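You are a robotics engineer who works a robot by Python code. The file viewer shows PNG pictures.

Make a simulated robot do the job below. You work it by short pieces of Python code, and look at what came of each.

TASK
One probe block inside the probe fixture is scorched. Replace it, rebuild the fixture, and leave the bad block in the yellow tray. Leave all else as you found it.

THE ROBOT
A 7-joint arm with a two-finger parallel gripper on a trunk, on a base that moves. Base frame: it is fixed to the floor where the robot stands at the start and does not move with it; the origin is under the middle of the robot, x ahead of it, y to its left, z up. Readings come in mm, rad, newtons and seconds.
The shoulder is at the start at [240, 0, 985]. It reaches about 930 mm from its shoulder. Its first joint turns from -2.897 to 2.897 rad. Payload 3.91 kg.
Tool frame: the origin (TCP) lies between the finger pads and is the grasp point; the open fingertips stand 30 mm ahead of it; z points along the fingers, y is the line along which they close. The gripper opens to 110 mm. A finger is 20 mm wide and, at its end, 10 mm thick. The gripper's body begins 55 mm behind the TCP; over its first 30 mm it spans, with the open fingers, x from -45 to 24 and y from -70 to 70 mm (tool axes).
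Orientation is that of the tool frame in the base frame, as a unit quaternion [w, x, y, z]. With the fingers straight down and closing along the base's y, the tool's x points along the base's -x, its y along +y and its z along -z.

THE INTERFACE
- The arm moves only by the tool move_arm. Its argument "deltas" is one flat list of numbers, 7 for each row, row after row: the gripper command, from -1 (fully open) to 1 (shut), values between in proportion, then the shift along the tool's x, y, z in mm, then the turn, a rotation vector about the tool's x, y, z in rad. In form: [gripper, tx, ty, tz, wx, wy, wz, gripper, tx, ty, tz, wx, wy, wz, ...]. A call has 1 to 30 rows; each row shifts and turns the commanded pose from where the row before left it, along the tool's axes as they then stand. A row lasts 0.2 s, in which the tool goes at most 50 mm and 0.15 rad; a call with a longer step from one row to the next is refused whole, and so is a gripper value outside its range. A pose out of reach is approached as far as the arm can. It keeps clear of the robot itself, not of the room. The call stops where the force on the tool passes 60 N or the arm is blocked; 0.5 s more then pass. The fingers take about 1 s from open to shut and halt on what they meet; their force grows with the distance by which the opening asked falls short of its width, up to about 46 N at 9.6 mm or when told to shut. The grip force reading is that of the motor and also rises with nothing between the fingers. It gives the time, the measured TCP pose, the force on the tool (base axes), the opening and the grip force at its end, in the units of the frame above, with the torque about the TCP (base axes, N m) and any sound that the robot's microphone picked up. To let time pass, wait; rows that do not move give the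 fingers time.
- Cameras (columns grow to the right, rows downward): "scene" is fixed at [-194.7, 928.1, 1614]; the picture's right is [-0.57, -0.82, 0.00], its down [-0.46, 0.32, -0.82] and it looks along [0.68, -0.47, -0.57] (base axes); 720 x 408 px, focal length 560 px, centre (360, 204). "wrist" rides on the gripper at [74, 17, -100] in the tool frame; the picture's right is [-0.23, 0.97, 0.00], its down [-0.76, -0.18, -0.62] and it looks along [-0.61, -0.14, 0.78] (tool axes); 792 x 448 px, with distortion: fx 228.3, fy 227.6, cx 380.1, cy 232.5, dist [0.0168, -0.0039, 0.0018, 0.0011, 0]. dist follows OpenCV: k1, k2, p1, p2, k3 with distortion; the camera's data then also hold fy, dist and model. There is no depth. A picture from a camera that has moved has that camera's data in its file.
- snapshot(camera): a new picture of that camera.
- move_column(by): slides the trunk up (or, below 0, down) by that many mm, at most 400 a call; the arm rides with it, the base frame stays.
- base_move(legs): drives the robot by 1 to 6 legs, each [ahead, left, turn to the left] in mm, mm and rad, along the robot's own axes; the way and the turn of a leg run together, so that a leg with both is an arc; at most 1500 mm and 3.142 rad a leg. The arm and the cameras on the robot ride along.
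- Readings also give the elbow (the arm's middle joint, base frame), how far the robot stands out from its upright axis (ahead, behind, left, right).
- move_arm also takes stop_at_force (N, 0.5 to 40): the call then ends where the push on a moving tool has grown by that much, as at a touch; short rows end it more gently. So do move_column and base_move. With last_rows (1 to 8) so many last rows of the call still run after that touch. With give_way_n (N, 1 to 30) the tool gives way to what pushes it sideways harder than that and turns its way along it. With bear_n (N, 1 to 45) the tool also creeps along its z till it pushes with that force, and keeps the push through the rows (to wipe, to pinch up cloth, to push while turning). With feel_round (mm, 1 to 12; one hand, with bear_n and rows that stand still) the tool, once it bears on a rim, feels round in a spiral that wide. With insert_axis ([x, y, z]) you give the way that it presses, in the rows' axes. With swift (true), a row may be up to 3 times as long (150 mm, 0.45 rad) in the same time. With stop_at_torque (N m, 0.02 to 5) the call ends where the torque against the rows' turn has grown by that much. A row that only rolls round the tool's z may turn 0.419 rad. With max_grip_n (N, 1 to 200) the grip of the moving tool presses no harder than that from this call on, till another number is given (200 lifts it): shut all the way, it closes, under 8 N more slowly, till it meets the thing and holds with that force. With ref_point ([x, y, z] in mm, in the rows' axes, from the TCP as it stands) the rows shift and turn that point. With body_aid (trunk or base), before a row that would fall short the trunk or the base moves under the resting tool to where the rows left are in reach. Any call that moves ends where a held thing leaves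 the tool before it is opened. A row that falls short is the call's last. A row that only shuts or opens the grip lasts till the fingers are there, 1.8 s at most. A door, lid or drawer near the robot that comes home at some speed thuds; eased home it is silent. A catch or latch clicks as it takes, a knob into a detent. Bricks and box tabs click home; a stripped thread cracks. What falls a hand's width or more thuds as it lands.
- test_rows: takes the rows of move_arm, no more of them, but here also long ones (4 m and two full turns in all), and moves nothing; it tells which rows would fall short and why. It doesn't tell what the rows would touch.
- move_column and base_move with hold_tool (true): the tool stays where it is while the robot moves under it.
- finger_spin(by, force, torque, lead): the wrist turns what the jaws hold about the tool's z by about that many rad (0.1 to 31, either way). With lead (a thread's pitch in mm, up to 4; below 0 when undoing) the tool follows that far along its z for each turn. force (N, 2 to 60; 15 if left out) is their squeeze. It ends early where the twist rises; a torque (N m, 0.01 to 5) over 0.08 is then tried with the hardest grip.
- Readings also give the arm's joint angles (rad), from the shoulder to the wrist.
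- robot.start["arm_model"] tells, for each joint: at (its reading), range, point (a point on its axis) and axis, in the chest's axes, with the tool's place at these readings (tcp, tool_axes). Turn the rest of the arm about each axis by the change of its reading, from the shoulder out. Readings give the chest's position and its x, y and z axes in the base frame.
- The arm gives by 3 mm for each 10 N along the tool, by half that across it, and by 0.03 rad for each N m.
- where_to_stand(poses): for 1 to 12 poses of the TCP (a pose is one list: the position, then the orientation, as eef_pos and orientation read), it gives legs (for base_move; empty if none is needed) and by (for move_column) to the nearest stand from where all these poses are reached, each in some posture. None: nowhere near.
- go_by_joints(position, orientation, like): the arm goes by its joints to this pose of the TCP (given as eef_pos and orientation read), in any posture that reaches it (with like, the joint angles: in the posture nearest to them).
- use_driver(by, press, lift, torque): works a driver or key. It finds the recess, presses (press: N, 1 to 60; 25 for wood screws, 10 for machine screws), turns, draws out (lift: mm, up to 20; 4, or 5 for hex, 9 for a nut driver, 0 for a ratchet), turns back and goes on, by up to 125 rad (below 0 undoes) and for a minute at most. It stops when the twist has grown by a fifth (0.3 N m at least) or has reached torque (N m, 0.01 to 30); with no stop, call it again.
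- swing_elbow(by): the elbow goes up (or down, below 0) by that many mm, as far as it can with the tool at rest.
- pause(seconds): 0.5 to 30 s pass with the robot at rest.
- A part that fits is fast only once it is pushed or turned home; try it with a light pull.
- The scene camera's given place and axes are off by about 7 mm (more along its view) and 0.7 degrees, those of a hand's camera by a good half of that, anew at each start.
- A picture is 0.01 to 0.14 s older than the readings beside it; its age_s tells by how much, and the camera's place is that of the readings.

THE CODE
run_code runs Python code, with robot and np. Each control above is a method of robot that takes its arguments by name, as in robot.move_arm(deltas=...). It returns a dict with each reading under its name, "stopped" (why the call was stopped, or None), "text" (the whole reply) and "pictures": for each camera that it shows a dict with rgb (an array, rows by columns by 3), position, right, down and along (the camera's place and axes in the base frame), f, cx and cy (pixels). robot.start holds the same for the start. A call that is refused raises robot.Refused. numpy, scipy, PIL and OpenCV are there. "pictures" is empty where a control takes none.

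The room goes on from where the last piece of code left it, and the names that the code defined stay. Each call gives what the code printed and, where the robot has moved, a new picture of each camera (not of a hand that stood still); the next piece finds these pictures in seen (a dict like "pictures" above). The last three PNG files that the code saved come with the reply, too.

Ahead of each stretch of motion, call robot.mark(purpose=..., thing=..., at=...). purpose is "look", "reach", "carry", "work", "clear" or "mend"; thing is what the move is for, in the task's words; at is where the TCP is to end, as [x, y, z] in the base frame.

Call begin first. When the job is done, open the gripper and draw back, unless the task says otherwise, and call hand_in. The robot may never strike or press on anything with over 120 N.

Request:
begin()

```text
The code runs in /workdir/runs/start0.
t: 0.0
eef_pos: [217.8, 429.6, 976.3]
orientation: [0.0, 0.0, 1.0, 0.0]
ft_force: [-0.2, -0.4, 1.3]
ft_torque: [0.03, 0.02, 0.02]
width: 110.1
grasp_force: 0.0
joint angles: [-0.606, 1.861, -1.243, 1.911, -1.182, 1.768, -0.538]
elbow: [503.1, 224.1, 1098.5]
trunk travel left (down, up): [-500.0, 182.0]
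robot x, y, heading: [-1.7, 3.4, 0.001]
stands out: [569.0, 340.0, 499.0, 340.0]
chest position: [140.4, -0.8, 984.6]
chest axes: [[1.0, 0.0, 0.0], [0.0, 1.0, 0.0], [0.0, 0.0, 1.0]]
at 0 s; pictures: scene, wrist
```

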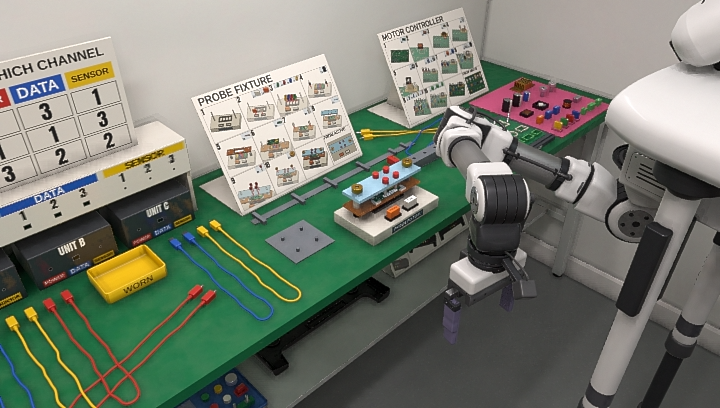

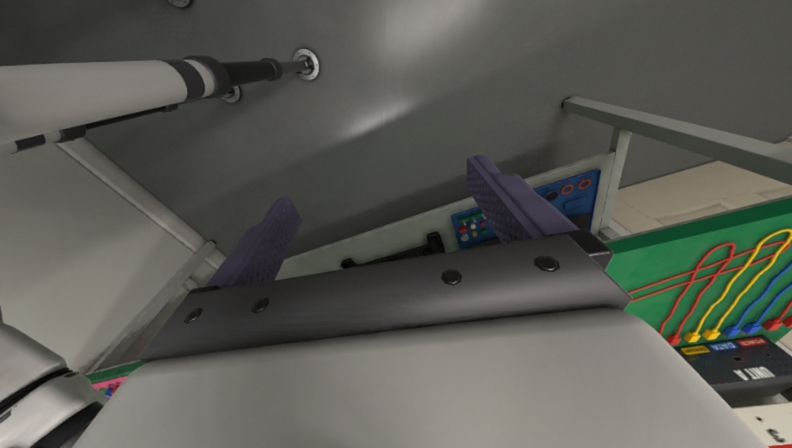

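```python
from PIL import Image
import cv2
print(robot.start.keys())
print(robot.start['arm_model'])
for k,v in robot.start['pictures'].items():
    print(k,{a:b for a,b in v.items() if a!='rgb'})
sc=robot.start['pictures']['scene']['rgb']
def crop(img,x0,y0,x1,y1,s,name):
    im=Image.fromarray(np.asarray(img).astype(np.uint8)[y0:y1,x0:x1]).resize((int((x1-x0)*s),int((y1-y0)*s)),Image.BICUBIC)
    im.save(name)
crop(sc,185,45,375,220,6,'a.png')
crop(sc,255,140,455,275,6,'b.png')
```

```text
dict_keys(['stopped', 'text', 't', 'eef_pos', 'orientation', 'ft_force', 'ft_torque', 'width', 'grasp_force', 'joint angles', 'elbow', 'trunk travel left (down, up)', 'robot x, y, heading', 'stands out', 'chest position', 'chest axes', 'pictures', 'arm_model'])
{'at': [-0.60511, 1.86017, -1.24337, 1.91183, -1.18141, 1.76732, -0.53669], 'range': [[-2.86234, 2.86234], [-1.15192, 2.16421], [-2.56563, 2.56563], [0.03491, 2.56563], [-2.86234, 2.86234], [-2.00713, 2.00713], [-3.00197, 3.00197]], 'point': [[100.0, 0.0, 100.0], [100.0, 0.0, 0.0], [185.1, 58.9, 30.8], [362.1, 221.9, 113.6], [284.0, 306.5, 149.2], [77.8, 429.4, 196.9], [77.8, 429.4, 126.9]], 'axis': [[0.0, 0.0, -1.0], [0.5689, -0.8224, 0.0], [0.7882, 0.5453, 0.2854], [-0.0393, -0.4182, 0.9075], [-0.8424, 0.5023, 0.195], [-0.512, -0.859, 0.0003], [0.0001, -0.0004, -1.0]], 'slides': [False, False, False, False, False, False, False], 'tcp': [77.8, 429.4, -8.1], 'tool_axes': [[-1.0, 0.0009, -0.0001], [0.0009, 1.0, -0.0004], [0.0001, -0.0004, -1.0]]}
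scene {'position': array([-194.7,  928.1, 1614. ]), 'right': array([-0.5708, -0.8211,  0.    ]), 'down': array([-0.4646,  0.3229, -0.8246]), 'along': array([ 0.6771, -0.4706, -0.5658]), 'f': 560.5, 'cx': 360.0, 'cy': 204.0, 'age_s': 0.049}
wrist {'position': array([ 143.6,  447.1, 1077.3]), 'right': array([2.276e-01, 9.737e-01, 8.000e-04]), 'down': array([ 0.7614, -0.1784,  0.6232]), 'along': array([ 0.607 , -0.1411, -0.7821]), 'f': 228.3, 'cx': 380.1, 'cy': 232.5, 'fy': 227.6, 'dist': array([ 0.0168, -0.0039,  0.0018,  0.0011,  0.    ]), 'model': 'radial', 'age_s': 0.043}
at 0 s; pictures: a.png, b.png
```

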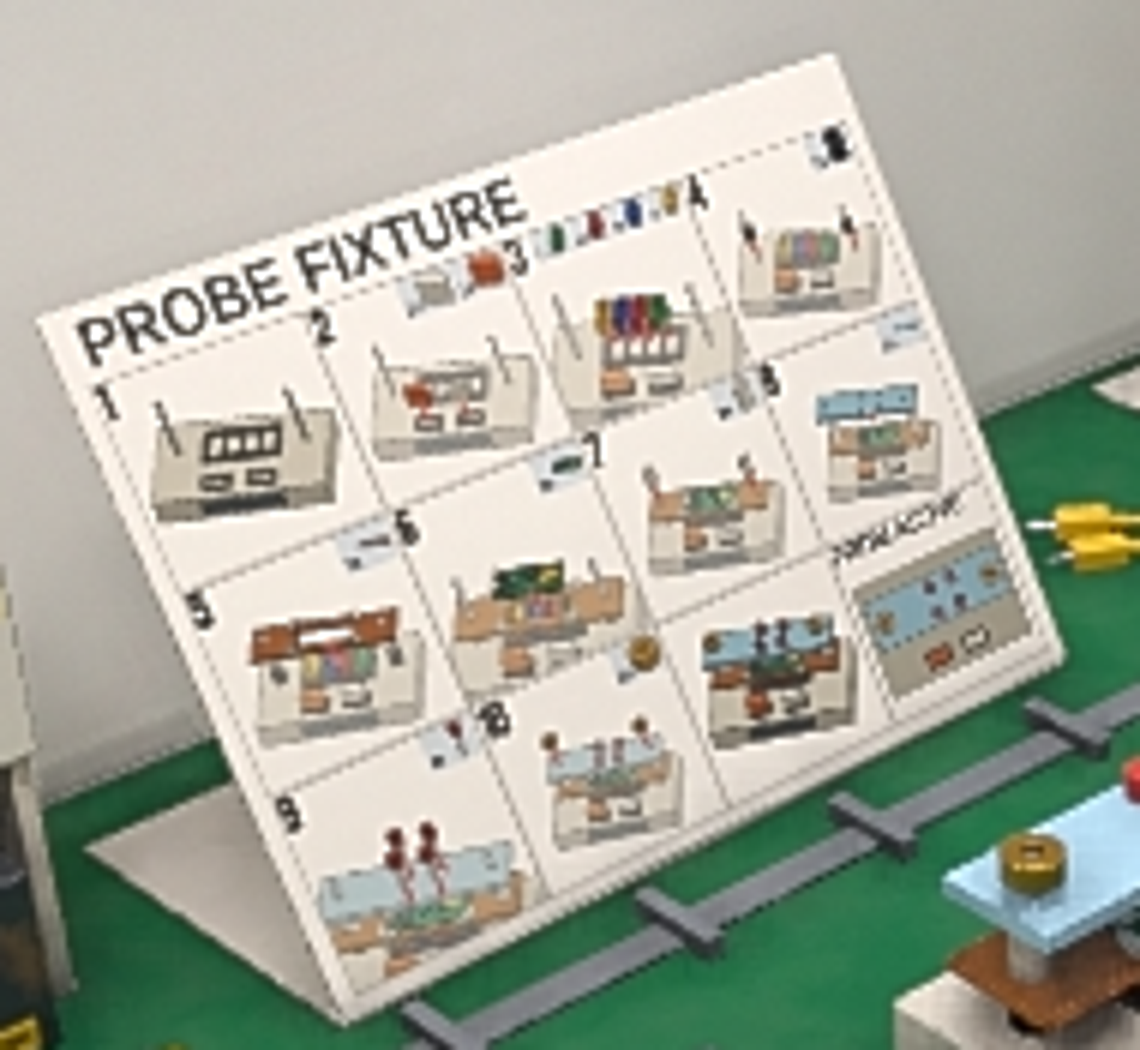

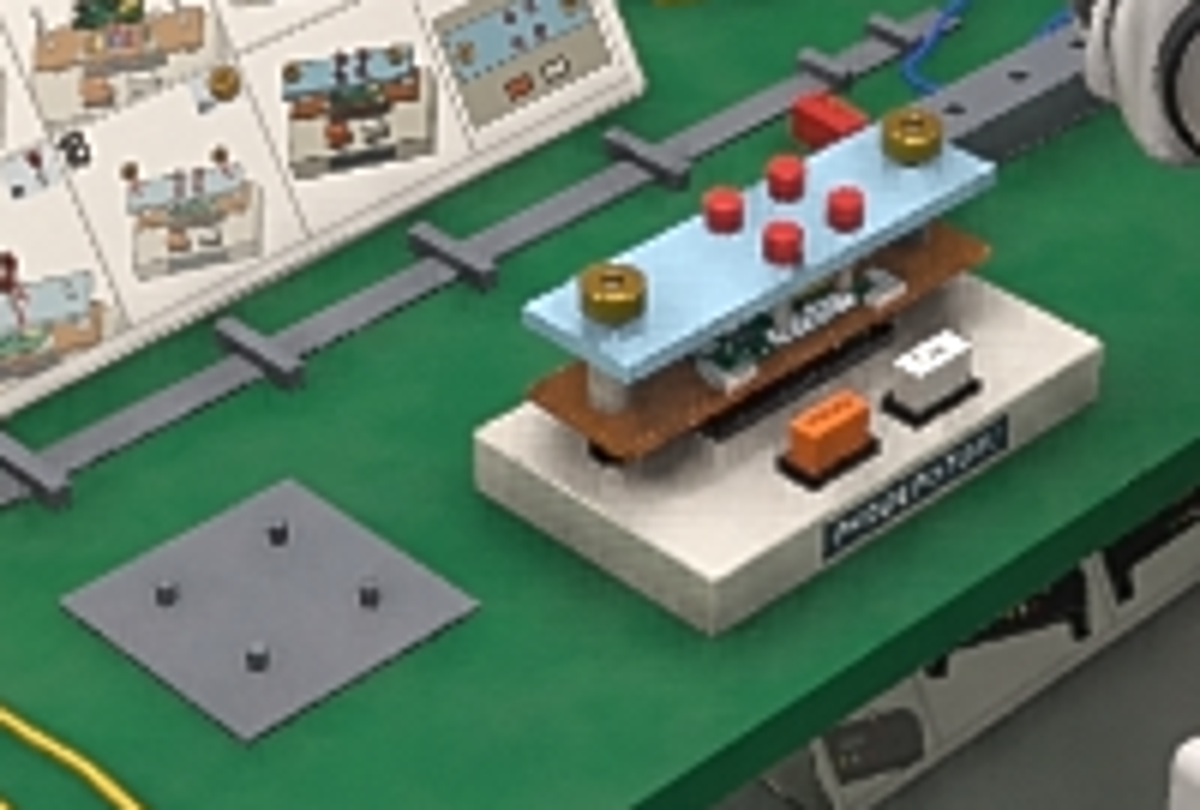

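```python
from scipy.spatial.transform import Rotation as Rot
import time
def snap(cam,n=1):
    ps=[]
    for i in range(n):
        r=robot.snapshot(camera=cam)
        ps.append(r['pictures'][cam])
    p=dict(ps[-1]); p['rgb']=np.mean([q['rgb'].astype(float) for q in ps],0).round().astype(np.uint8)
    return p
def Kof(p): return np.array([[p['f'],0,p['cx']],[0,p.get('fy',p['f']),p['cy']],[0,0,1.]])
def Rof(p): return np.array([p['right'],p['down'],p['along']],float).T
def ray(p,u,v):
    d=p.get('dist',None)
    x=cv2.undistortPoints(np.array([[[u,v]]],float),Kof(p),None if d is None else np.array(d,float))[0,0]
    r=Rof(p)@np.array([x[0],x[1],1.]); return np.array(p['position'],float),r/np.linalg.norm(r)
def onz(p,u,v,z):
    o,r=ray(p,u,v); return o+r*(z-o[2])/r[2]
def proj(p,P):
    P=np.atleast_2d(np.array(P,float)); c=(P-np.array(p['position']))@Rof(p)
    d=p.get('dist',None)
    uv,_=cv2.projectPoints(c,np.zeros(3),np.zeros(3),Kof(p),np.zeros(5) if d is None else np.array(d,float))
    return uv[:,0]
def tri(obs):
    A=np.zeros((3,3));b=np.zeros(3)
    for p,u,v in obs:
        o,r=ray(p,u,v);M=np.eye(3)-np.outer(r,r);A+=M;b+=M@o
    X=np.linalg.solve(A,b)
    return X,[np.round(proj(p,X)[0]-[u,v],1) for p,u,v in obs]
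S0=snap('scene',8); W0=snap('wrist',4)
from PIL import ImageDraw
def cropg(p,x0,y0,x1,y1,s,name,step=10,pts=None):
    img=p['rgb'] if isinstance(p,dict) else p
    im=Image.fromarray(np.asarray(img).astype(np.uint8)[y0:y1,x0:x1]).resize((int((x1-x0)*s),int((y1-y0)*s)),Image.BICUBIC)
    d=ImageDraw.Draw(im)
    if step:
        for x in range((x0+step-1)//step*step,x1,step):
            X=(x-x0+.5)*s; d.line([X,0,X,8],fill=(255,255,0)); d.text((X+2,8),str(x),fill=(255,255,0))
        for y in range((y0+step-1)//step*step,y1,step):
            Y=(y-y0+.5)*s; d.line([0,Y,8,Y],fill=(255,255,0)); d.text((10,Y-4),str(y),fill=(255,255,0))
    if pts is not None:
        for u,v in pts:
            X=(u-x0+.5)*s;Y=(v-y0+.5)*s
            d.line([X-4,Y,X+4,Y],fill=(255,0,255));d.line([X,Y-4,X,Y+4],fill=(255,0,255))
    im.save(name)
cropg(S0,0,190,320,408,4,'a.png',20)
cropg(W0,590,180,792,448,4,'b.png',20)
cropg(S0,320,110,480,255,8,'c.png',10)
```

```text
at 0 s; pictures: a.png, b.png, c.png
```

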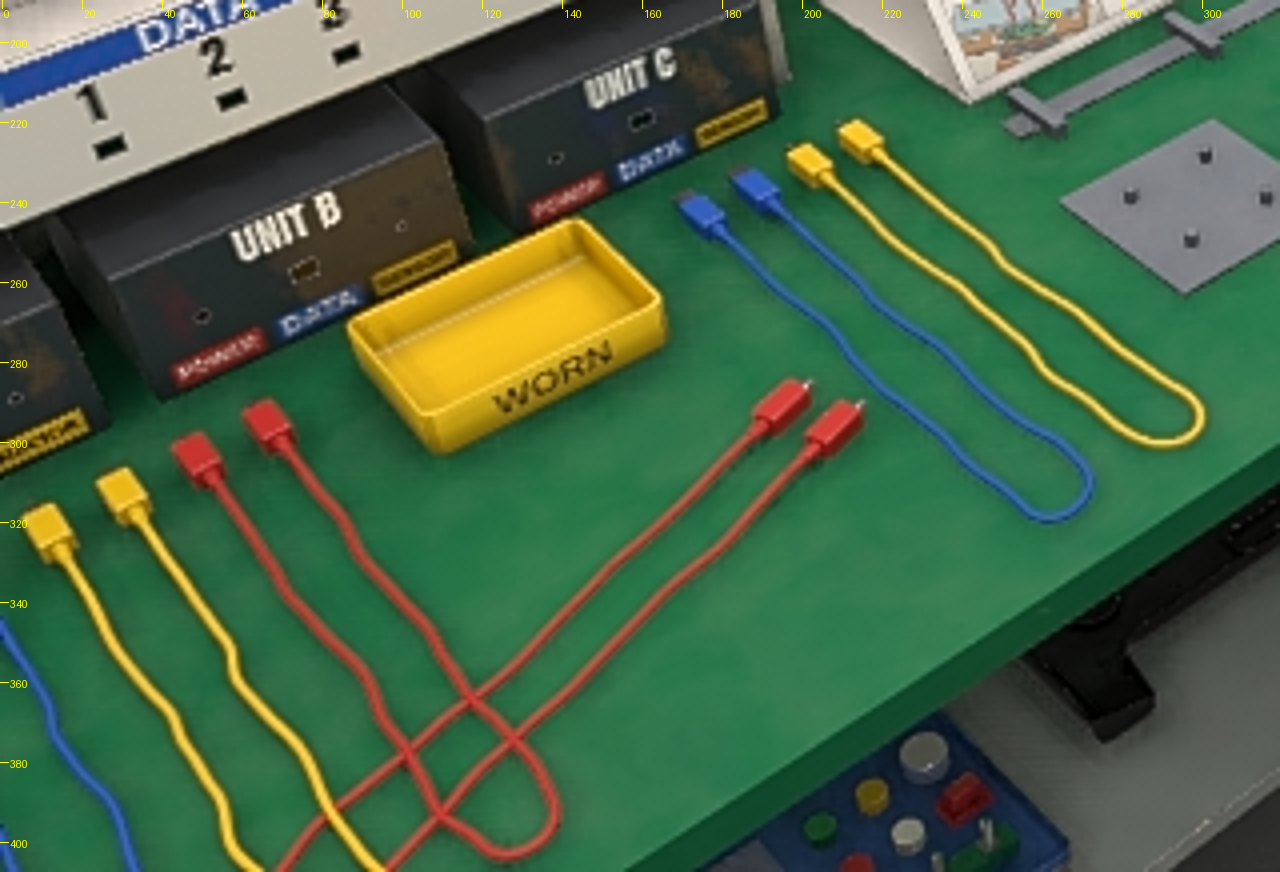

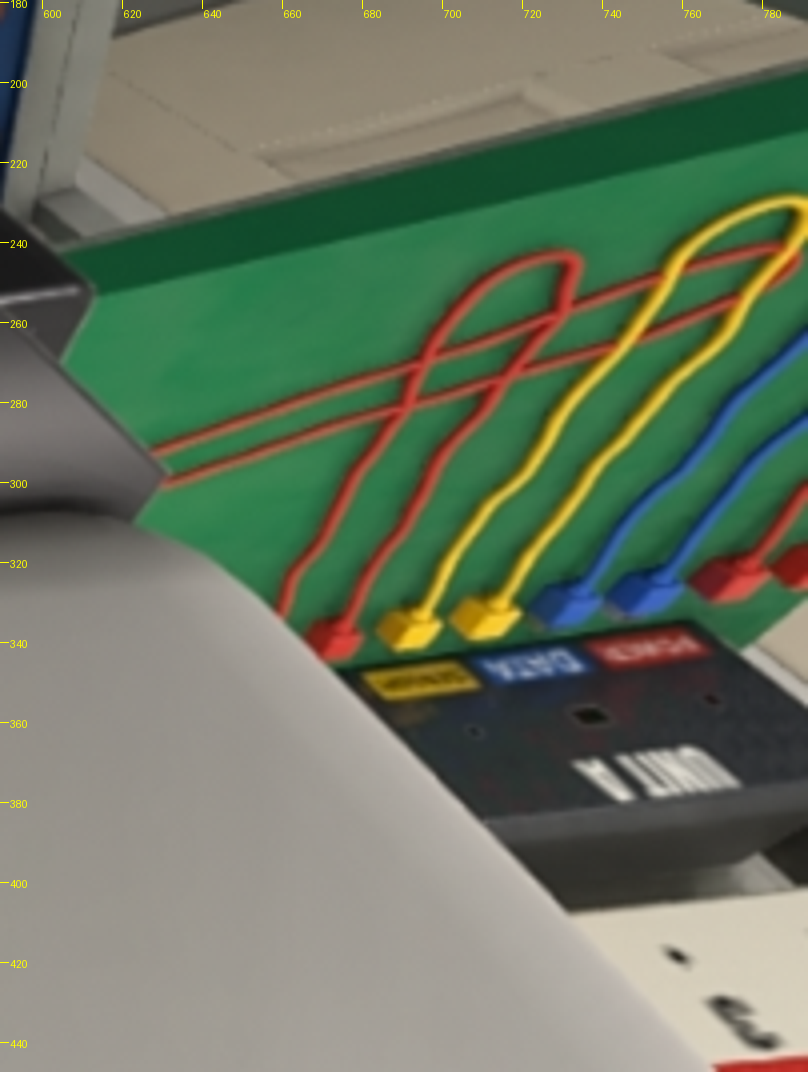

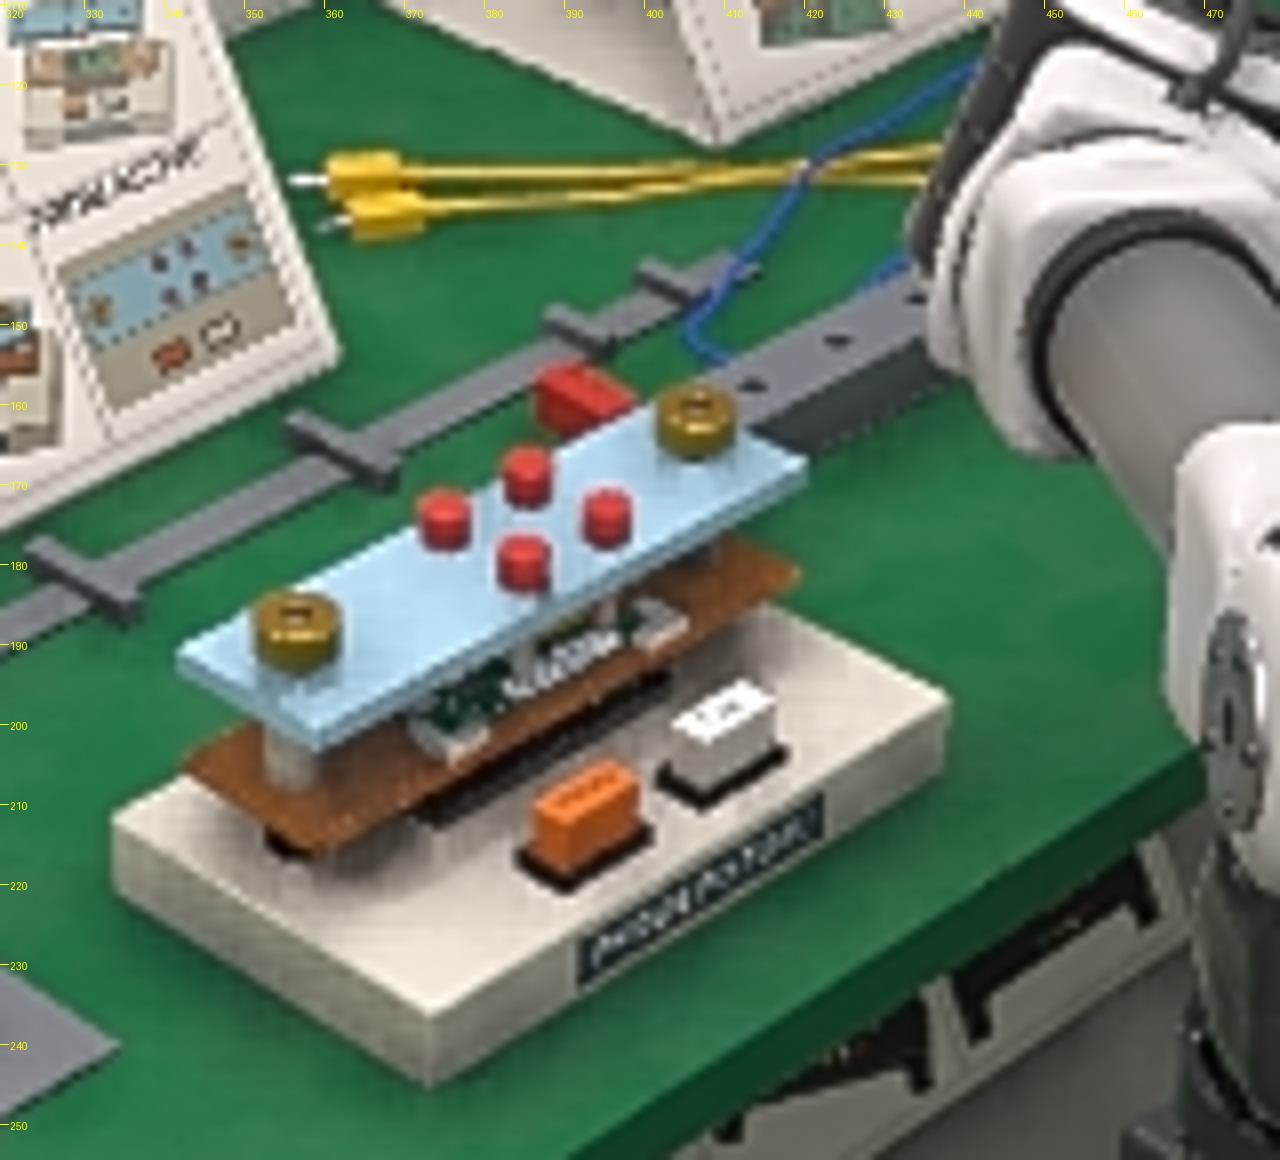

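```python
for a,b in [((49,303.5),(672.5,339)),((30,312),(691.5,336)),((11.5,321.5),(711,333.5)),((117.5,363),(690.5,281)),((127.5,373.5),(696,268.5)),((101.5,376.5),(715,274)),((109.5,393),(729,258))]:
    print(tri([(S0,*a),(W0,*b)]))
```

```text
(array([812.58258409, 978.23639706, 816.65532982]), [array([-0.2,  4.4]), array([-0.1,  3.9])])
(array([ 807.81422087, 1013.22252941,  816.46473616]), [array([-0.2,  4.8]), array([-0. ,  4.2])])
(array([ 800.81934586, 1046.18505481,  817.11089262]), [array([-0.2,  4.5]), array([0. , 3.9])])
(array([588.91769832, 906.33533104, 812.74679649]), [array([0.4, 4.3]), array([0.1, 4.3])])
(array([555.382234  , 898.29517656, 812.06714752]), [array([0.6, 4.7]), array([0.1, 4.8])])
(array([576.61358648, 936.94657969, 811.86383829]), [array([0.4, 3.9]), array([0.1, 3.9])])
(array([535.42414158, 934.25725628, 811.26984133]), [array([0.5, 3.5]), array([0.1, 3.6])])
at 0 s; pictures: none, as the robot has not moved
```

```python
ZT=808
for n,(u,v,h) in dict(baseFL=(373,245,0),baseFR=(437.5,205,0),baseBL=(333.5,221,0),baseFLtop=(373,236,25),nutL=(356.5,186,90),nutR=(406.5,160,90),pin1=(374.5,172,90),pin2=(385,166.5,90),pin3=(395,172,90),pin4=(384.5,178,90),
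  peg1=(282.5,239,3),peg2=(301,229,3),peg3=(316.5,240,3),peg4=(297.5,250,3),spare=(392,158,15),hole1=(413,157,25),hole2=(424,151.5,25),hole3=(434,146,25),r1=(258,216,8),r2=(297.5,197,8),r3=(330,181,8),r4=(362,165,8),r5=(392,151,8),r6=(403,144.5,8),tray=(126,272,10),edge1=(160,406,0),edge2=(468,205,0)).items():
    print(n,onz(S0,u,v,ZT+h).round())
```

```text
baseFL [616. 328. 808.]
baseFR [654.  99. 808.]
baseBL [747. 352. 808.]
baseFLtop [617. 328. 833.]
nutL [729. 296. 898.]
nutR [757. 122. 898.]
pin1 [756. 224. 898.]
pin2 [763. 187. 898.]
pin3 [727. 182. 898.]
pin4 [720. 220. 898.]
peg1 [751. 490. 811.]
peg2 [760. 435. 811.]
peg3 [703. 427. 811.]
peg4 [696. 481. 811.]
spare [889.  64. 823.]
hole1 [846.  23. 833.]
hole2 [853. -22. 833.]
hole3 [862. -67. 833.]
r1 [860. 498. 816.]
r2 [878. 378. 816.]
r3 [895. 268. 816.]
r4 [916. 150. 816.]
r5 [931.  32. 816.]
r6 [944. -19. 816.]
tray [832. 822. 818.]
edge1 [472. 871. 808.]
edge2 [610.  35. 808.]
at 0 s; pictures: none, as the robot has not moved
```

```python
TH=np.radians(9.4)
def nt(n,t,z,th=None):
    th=TH if th is None else th
    return np.array([n*np.cos(th)-t*np.sin(th),n*np.sin(th)+t*np.cos(th),z])
def tont(p):
    return np.array([p[0]*np.cos(TH)+p[1]*np.sin(TH),-p[0]*np.sin(TH)+p[1]*np.cos(TH),p[2]])
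def Rdown(ax):  # tool x azimuth ax (rad), fingers down
    x=np.array([np.cos(ax),np.sin(ax),0]);z=np.array([0,0,-1.]);return np.array([x,np.cross(z,x),z]).T
def q_of(R):
    q=Rot.from_matrix(R).as_quat();return [q[3],q[0],q[1],q[2]]
def R_of(q): return Rot.from_quat([q[1],q[2],q[3],q[0]]).as_matrix()
pts=[[729,296,1000],[757,122,920],[740,210,860],[751,490,840],[696,481,840],[869,438,840],[937,6,840],[870,-112,860],[832,822,880]]
for ax in (TH+np.pi/2,TH-np.pi/2):
    r=robot.where_to_stand(poses=[list(map(float,p))+list(map(float,q_of(Rdown(ax)))) for p in pts]); print(r['text'])
AM=robot.start['arm_model']
def fk(q,chest,axes=np.eye(3)):
    T=np.eye(4);pts=[]
    for i in range(7):
        a=np.array(AM['axis'][i]);a=a/np.linalg.norm(a);p=np.array(AM['point'][i])
        pts.append((T@np.r_[p,1])[:3])
        R=Rot.from_rotvec(a*(q[i]-AM['at'][i])).as_matrix();M=np.eye(4);M[:3,:3]=R;M[:3,3]=p-R@p;T=T@M
    A=np.array(axes).T
    return A@(T@np.r_[AM['tcp'],1])[:3]+chest, A@T[:3,:3]@np.array(AM['tool_axes']).T,[A@p+chest for p in pts]
print(fk(robot.start['joint angles'],np.array(robot.start['chest position'])))
```

```text
legs: [[225.0, 300.0, 0.0]]
by: 0.0
legs: [[225.0, 300.0, 0.0]]
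by: 0.0
(array([218.07056263, 428.83238968, 976.92303587]), array([[-9.99999646e-01, -5.37342702e-04,  1.11349597e-03],
       [-5.36695637e-04,  1.00000019e+00,  5.45645412e-04],
       [-1.11342919e-03,  5.44957560e-04, -9.99999316e-01]]), [array([ 2.4040e+02, -8.0000e-01,  1.0846e+03]), array([ 2.404e+02, -8.000e-01,  9.846e+02]), array([ 325.42650501,   58.16113321, 1015.48589025]), array([ 502.22430499,  221.27394024, 1098.49546865]), array([ 424.0990395 ,  305.82660354, 1134.15244583]), array([ 217.86287714,  428.63855275, 1181.92283903]), array([ 217.93381829,  428.70474703, 1111.92290627])])
at 0 s; pictures: scene, wrist
```

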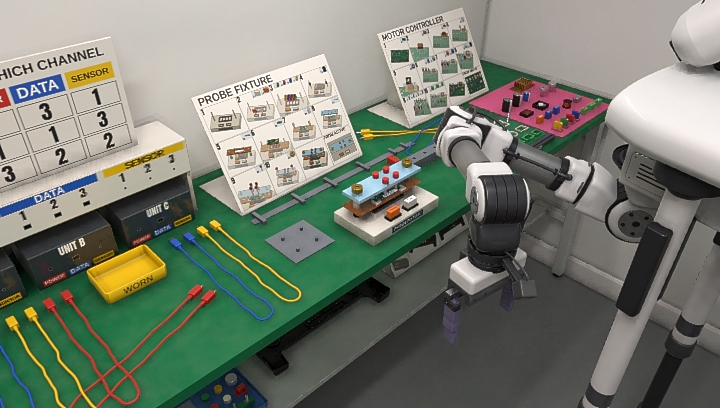

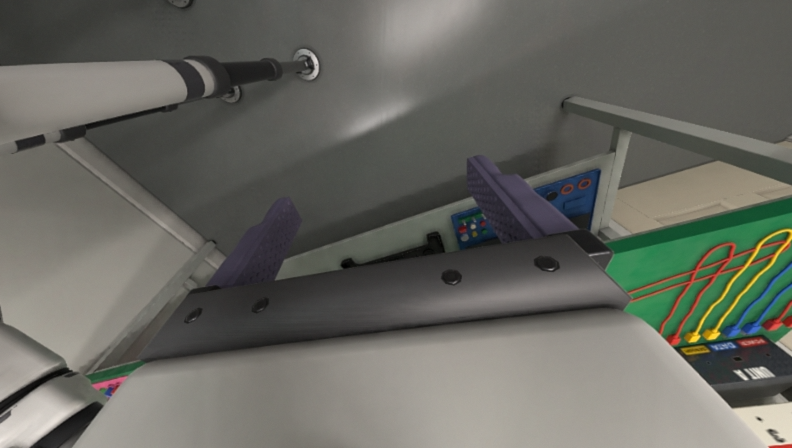

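```python
from scipy.spatial.transform import Slerp
ST={'last':robot.start,'g':-1.0}
LOG=[]
def gw(w): return float(np.clip(1-2*w/110.,-1,1))
def cur():
    r=ST['last'];return np.array(r['eef_pos'],float),R_of(r['orientation'])
def upd(r,show=True):
    ST['last']=r;LOG.append({k:v for k,v in r.items() if k!='pictures'})
    if show:
        p,R=cur()
        print('t',r['t'],'nt',tont(p).round(2),'tilt',(R[:,2][:2]*1000).round(1),'az',round(np.degrees(np.arctan2(R[1,0],R[0,0])-TH),2),'F',r['ft_force'],'T',r['ft_torque'],'w',r['width'],'gf',r['grasp_force'],'stop',r['stopped'],{k:v for k,v in r.items() if 'sound' in k})
    return r
robot.mark(purpose='reach',thing='probe fixture',at=[388,710,976])
r=upd(robot.base_move(legs=[[170,278,0]]));print(r['text'])
```

```text
t 2.9 nt [495.68 630.2  977.2 ] tilt [0. 0.] az 170.6 F [-0.1, 0.1, 0.4] T [-0.02, 0.02, 0.0] w 110.1 gf 0.0 stop None {}
t: 2.9
eef_pos: [386.1, 702.7, 977.2]
orientation: [0.0, 0.0, 1.0, 0.0]
ft_force: [-0.1, 0.1, 0.4]
ft_torque: [-0.02, 0.02, 0.0]
width: 110.1
grasp_force: 0.0
joint angles: [-0.606, 1.861, -1.243, 1.911, -1.182, 1.768, -0.538]
elbow: [668.3, 495.1, 1099.3]
trunk travel left (down, up): [-500.0, 182.0]
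robot x, y, heading: [165.3, 271.0, 0.003]
stands out: [569.0, 340.0, 499.0, 340.0]
chest position: [308.2, 272.7, 984.6]
chest axes: [[1.0, 0.0014, 0.0], [-0.0014, 1.0, 0.0002], [0.0, -0.0002, 1.0]]
at 3 s; pictures: scene, wrist
```

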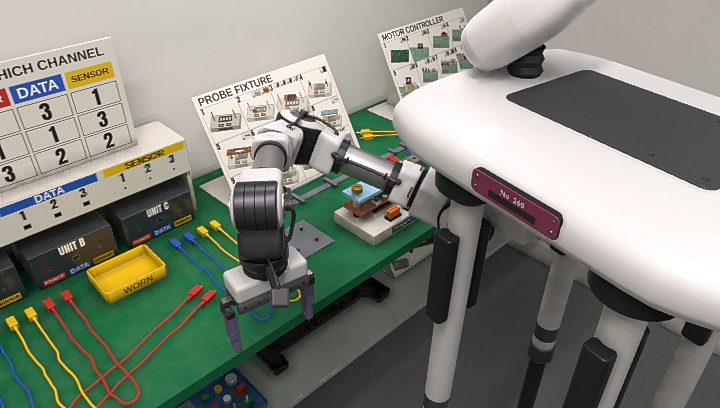

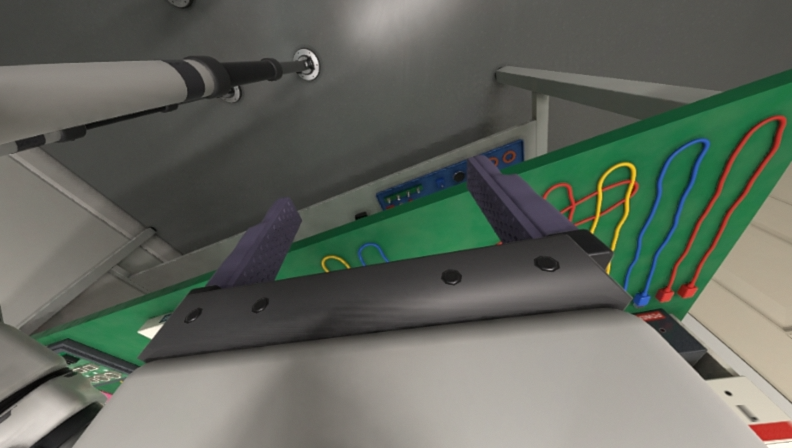

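```python
W1=snap('wrist',3)
def mkrows(p0,R0,g0,wps,v=40.,w=0.13):
    """wps: list of dict(p,R,g,v,n,hold). straight pieces, equal rows"""
    rows=[];p=np.array(p0,float);R=R0.copy();g=g0
    for wp in wps:
        p1=np.array(wp.get('p',p),float);R1=wp.get('R',R);g1=wp.get('g',g)
        rv=Rot.from_matrix(R.T@R1).as_rotvec()
        n=max(1,int(np.ceil(np.linalg.norm(p1-p)/wp.get('v',v)-1e-6)),int(np.ceil(np.linalg.norm(rv)/wp.get('w',w)-1e-6)),wp.get('n',1))
        d=(p1-p)/n
        for i in range(n):
            rows.append([g1]+list(R.T@d)+list(rv/n))
            R=R@Rot.from_rotvec(rv/n).as_matrix()
        p=p1;g=g1
    return rows,p,R,g
def flat(rows): return [float(x) for r in rows for x in r]
def test(wps):
    p,R=cur();rows,_,_,_=mkrows(p,R,ST['g'],wps,v=1000,w=1.0)
    print(robot.test_rows(deltas=flat(rows))['text'])
def go(wps,show=True,**kw):
    p,R=cur();rows,p1,R1,g=mkrows(p,R,ST['g'],wps)
    assert len(rows)<=30,len(rows)
    r=robot.move_arm(deltas=flat(rows),**kw);ST['g']=g;ST['tp']=p1;ST['tR']=R1
    upd(r,show)
    if show:
        p,R=cur();print('   err',(tont(p)-tont(p1)).round(2),(Rot.from_matrix(R@R1.T).as_rotvec()*1000).round(1),'q',r['joint angles'])
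    return r
RT=Rdown(TH+np.pi/2)
test([dict(p=nt(790,400,1000),R=RT),dict(p=nt(790,200,1000)),dict(p=nt(790,0,1000)),dict(p=nt(767,0,920)),dict(p=nt(850,-250,850)),dict(p=nt(930,-150,840)),dict(p=nt(930,290,840)),dict(p=nt(760,330,840)),dict(p=nt(767,173,1000)),dict(p=nt(950,670,880))])
```

```text
every row is in reach
at 3 s; pictures: scene, wrist
```

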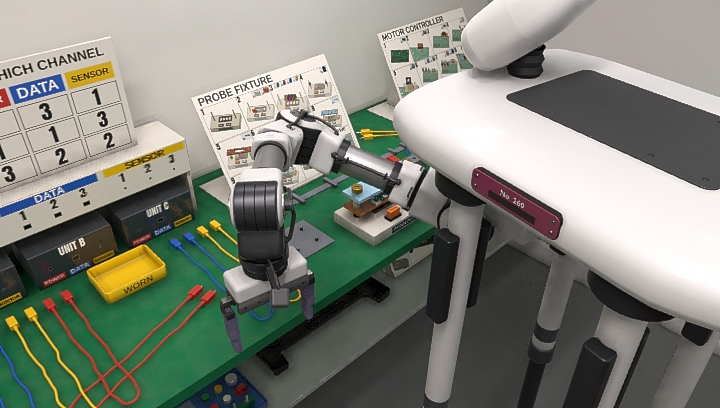

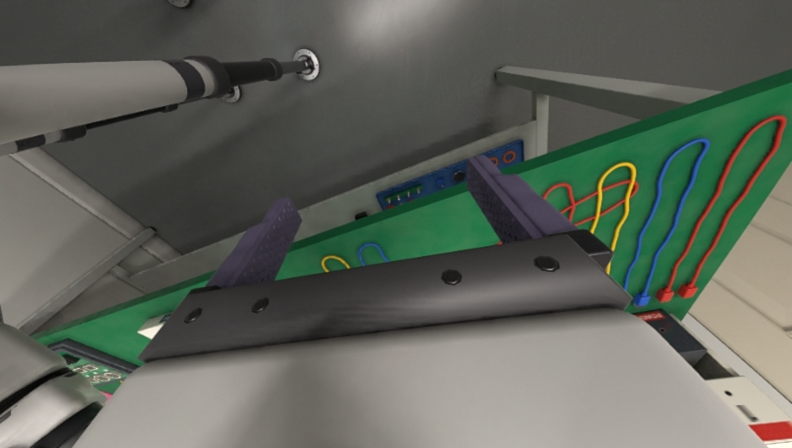

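```python
robot.mark(purpose='reach',thing='probe fixture',at=list(nt(800,340,965)))
r=go([dict(p=nt(800,340,965),R=RT)])
VA=snap('wrist',4)
def big(p,name='w.png',s=2,box=(0,0,792,330),step=40,pts=None): cropg(p,*box,s,name,step,pts)
big(VA)
```

```text
t 5.7 nt [797.95 340.04 966.1 ] tilt [ 0.2 -2.8] az 89.93 F [0.1, -0.1, -0.6] T [-0.01, -0.02, 0.05] w 110.1 gf 0.0 stop None {}
   err [-2.05  0.04  1.1 ] [-2.8 -0.2 -1.2] q [0.579, 1.848, -1.192, 2.093, -1.136, 1.745, -0.127]
at 6 s; pictures: scene, wrist, w.png
```

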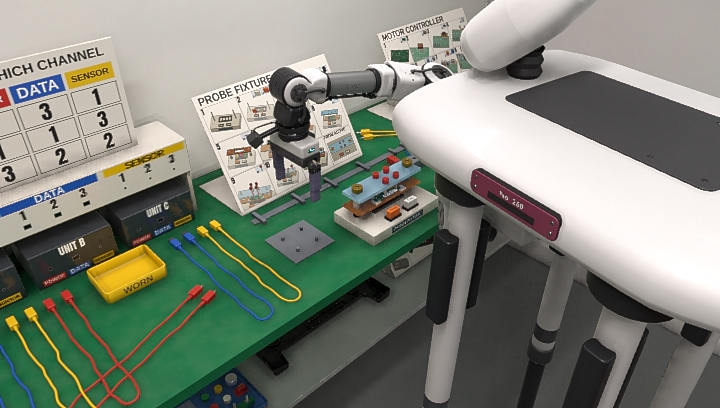

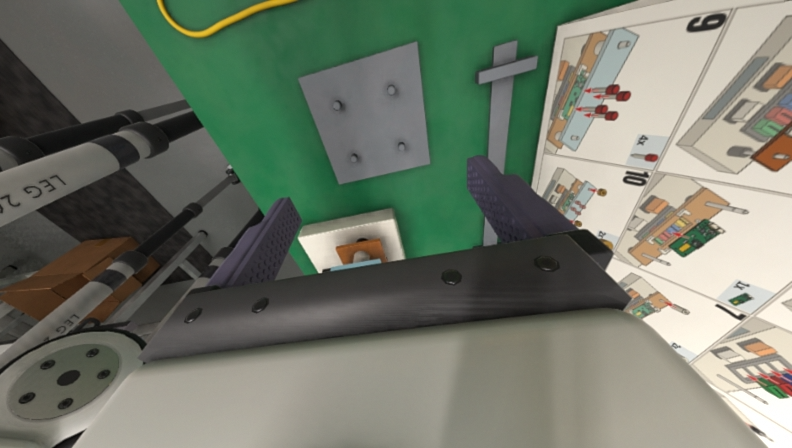

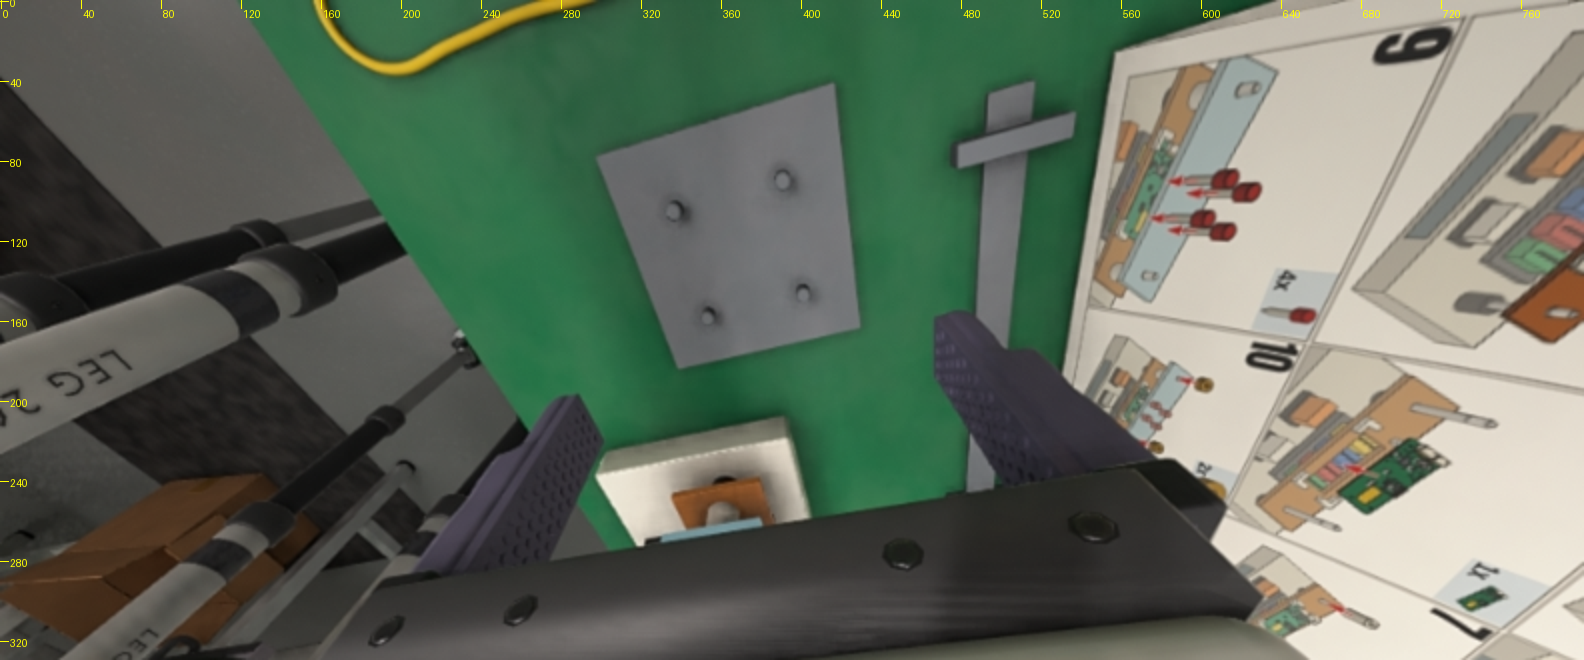

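```python
robot.mark(purpose='reach',thing='probe fixture',at=list(nt(775,165,965)))
r=go([dict(p=nt(775,165,965),R=RT,g=gw(80))])
VB=snap('wrist',4);VB['r']=r
big(VB)
```

```text
t 7.1 nt [776.59 167.51 963.1 ] tilt [1.1 4.3] az 90.01 F [0.1, -0.5, -0.2] T [-0.02, 0.02, 0.0] w 80.0 gf 0.0 stop None {}
   err [ 1.59  2.51 -1.9 ] [ 4.3 -1.1  0.1] q [1.152, 1.85, -1.134, 2.239, -1.079, 1.716, -0.548]
at 7 s; pictures: scene, wrist, w.png
```

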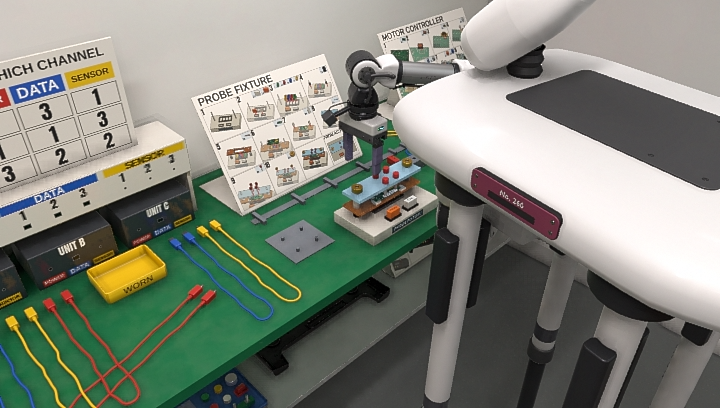

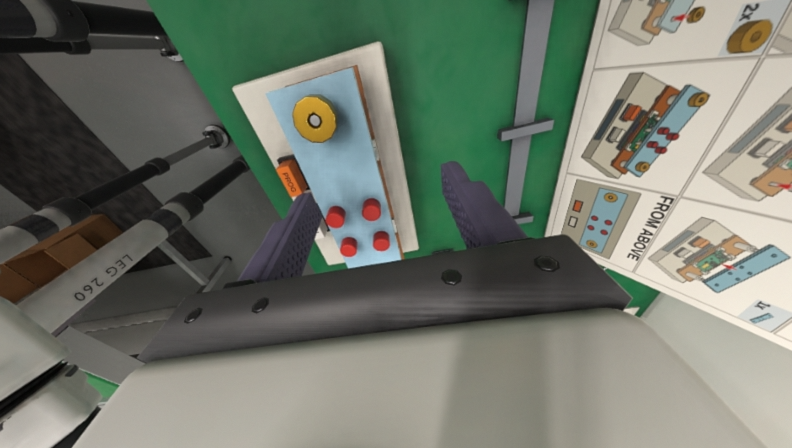

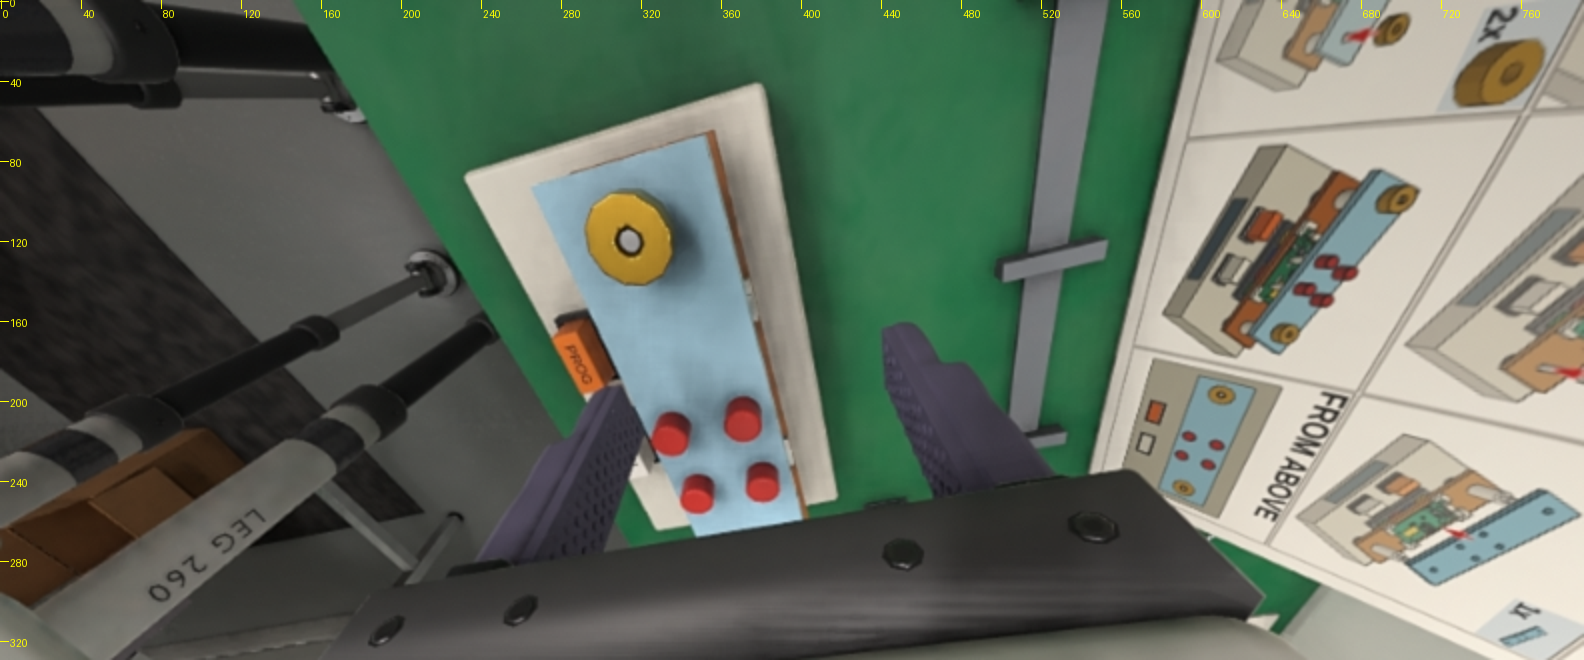

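```python
r=robot.snapshot(camera='wrist');print(r['text']);print(r.keys())
print(ST['last']['eef_pos'],ST['last']['orientation'])
for V in (W0,W1,VA,VB): print(V['position'],V['right'],V['down'],V['along'])
print(ST['last']['pictures']['wrist']['position'])
print(ST['last']['text'])
cropg(VB,220,30,430,280,5,'a.png',10)
cropg(VA,280,30,550,280,5,'b.png',10)
```

```text
taken
dict_keys(['stopped', 'text', 'taken', 'pictures'])
[738.8, 292.1, 963.1] [-0.001, 0.647, 0.763, 0.002]
[ 143.6  447.1 1077.3] [2.276e-01 9.737e-01 8.000e-04] [ 0.7614 -0.1784  0.6232] [ 0.607  -0.1411 -0.7821]
[ 310.7  719.5 1076.9] [ 0.2263  0.9741 -0.    ] [ 0.7616 -0.1771  0.6233] [ 0.6072 -0.1412 -0.7819]
[ 737.1  543.1 1066. ] [ 9.978e-01 -6.580e-02  3.000e-04] [-0.0517 -0.7791  0.6247] [-0.0409 -0.6234 -0.7809]
[ 742.6  368.5 1063.3] [ 0.9979 -0.0646  0.0022] [-0.052  -0.7828  0.6202] [-0.0383 -0.619  -0.7845]
Traceback (most recent call last):
  File "code10", line 5, in <module>
    print(ST['last']['pictures']['wrist']['position'])
          ~~~~~~~~~~~~~~~~~~~~~~^^^^^^^^^
KeyError: 'wrist'
at 7 s; pictures: none, as the robot has not moved
```

```python
print(ST['last']['pictures'].keys());print(ST['last']['text'])
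cropg(VB,220,30,430,280,5,'a.png',10)
cropg(VA,280,30,550,280,5,'b.png',10)
```

```text
dict_keys([])
t: 7.1
eef_pos: [738.8, 292.1, 963.1]
orientation: [-0.001, 0.647, 0.763, 0.002]
ft_force: [0.1, -0.5, -0.2]
ft_torque: [-0.02, 0.02, 0.0]
width: 80.0
grasp_force: 0.0
joint angles: [1.152, 1.85, -1.134, 2.239, -1.079, 1.716, -0.548]
elbow: [578.5, -24.8, 1100.0]
joints allow a turn about the tool's z of: [1.047, -2.443]
trunk travel left (down, up): [-500.0, 182.0]
robot x, y, heading: [165.5, 271.4, 0.003]
stands out: [629.0, 340.0, 340.0, 363.0]
chest position: [308.7, 274.2, 984.3]
chest axes: [[1.0, 0.0016, 0.0], [-0.0016, 1.0, -0.0002], [0.0, 0.0002, 1.0]]
at 7 s; pictures: a.png, b.png
```

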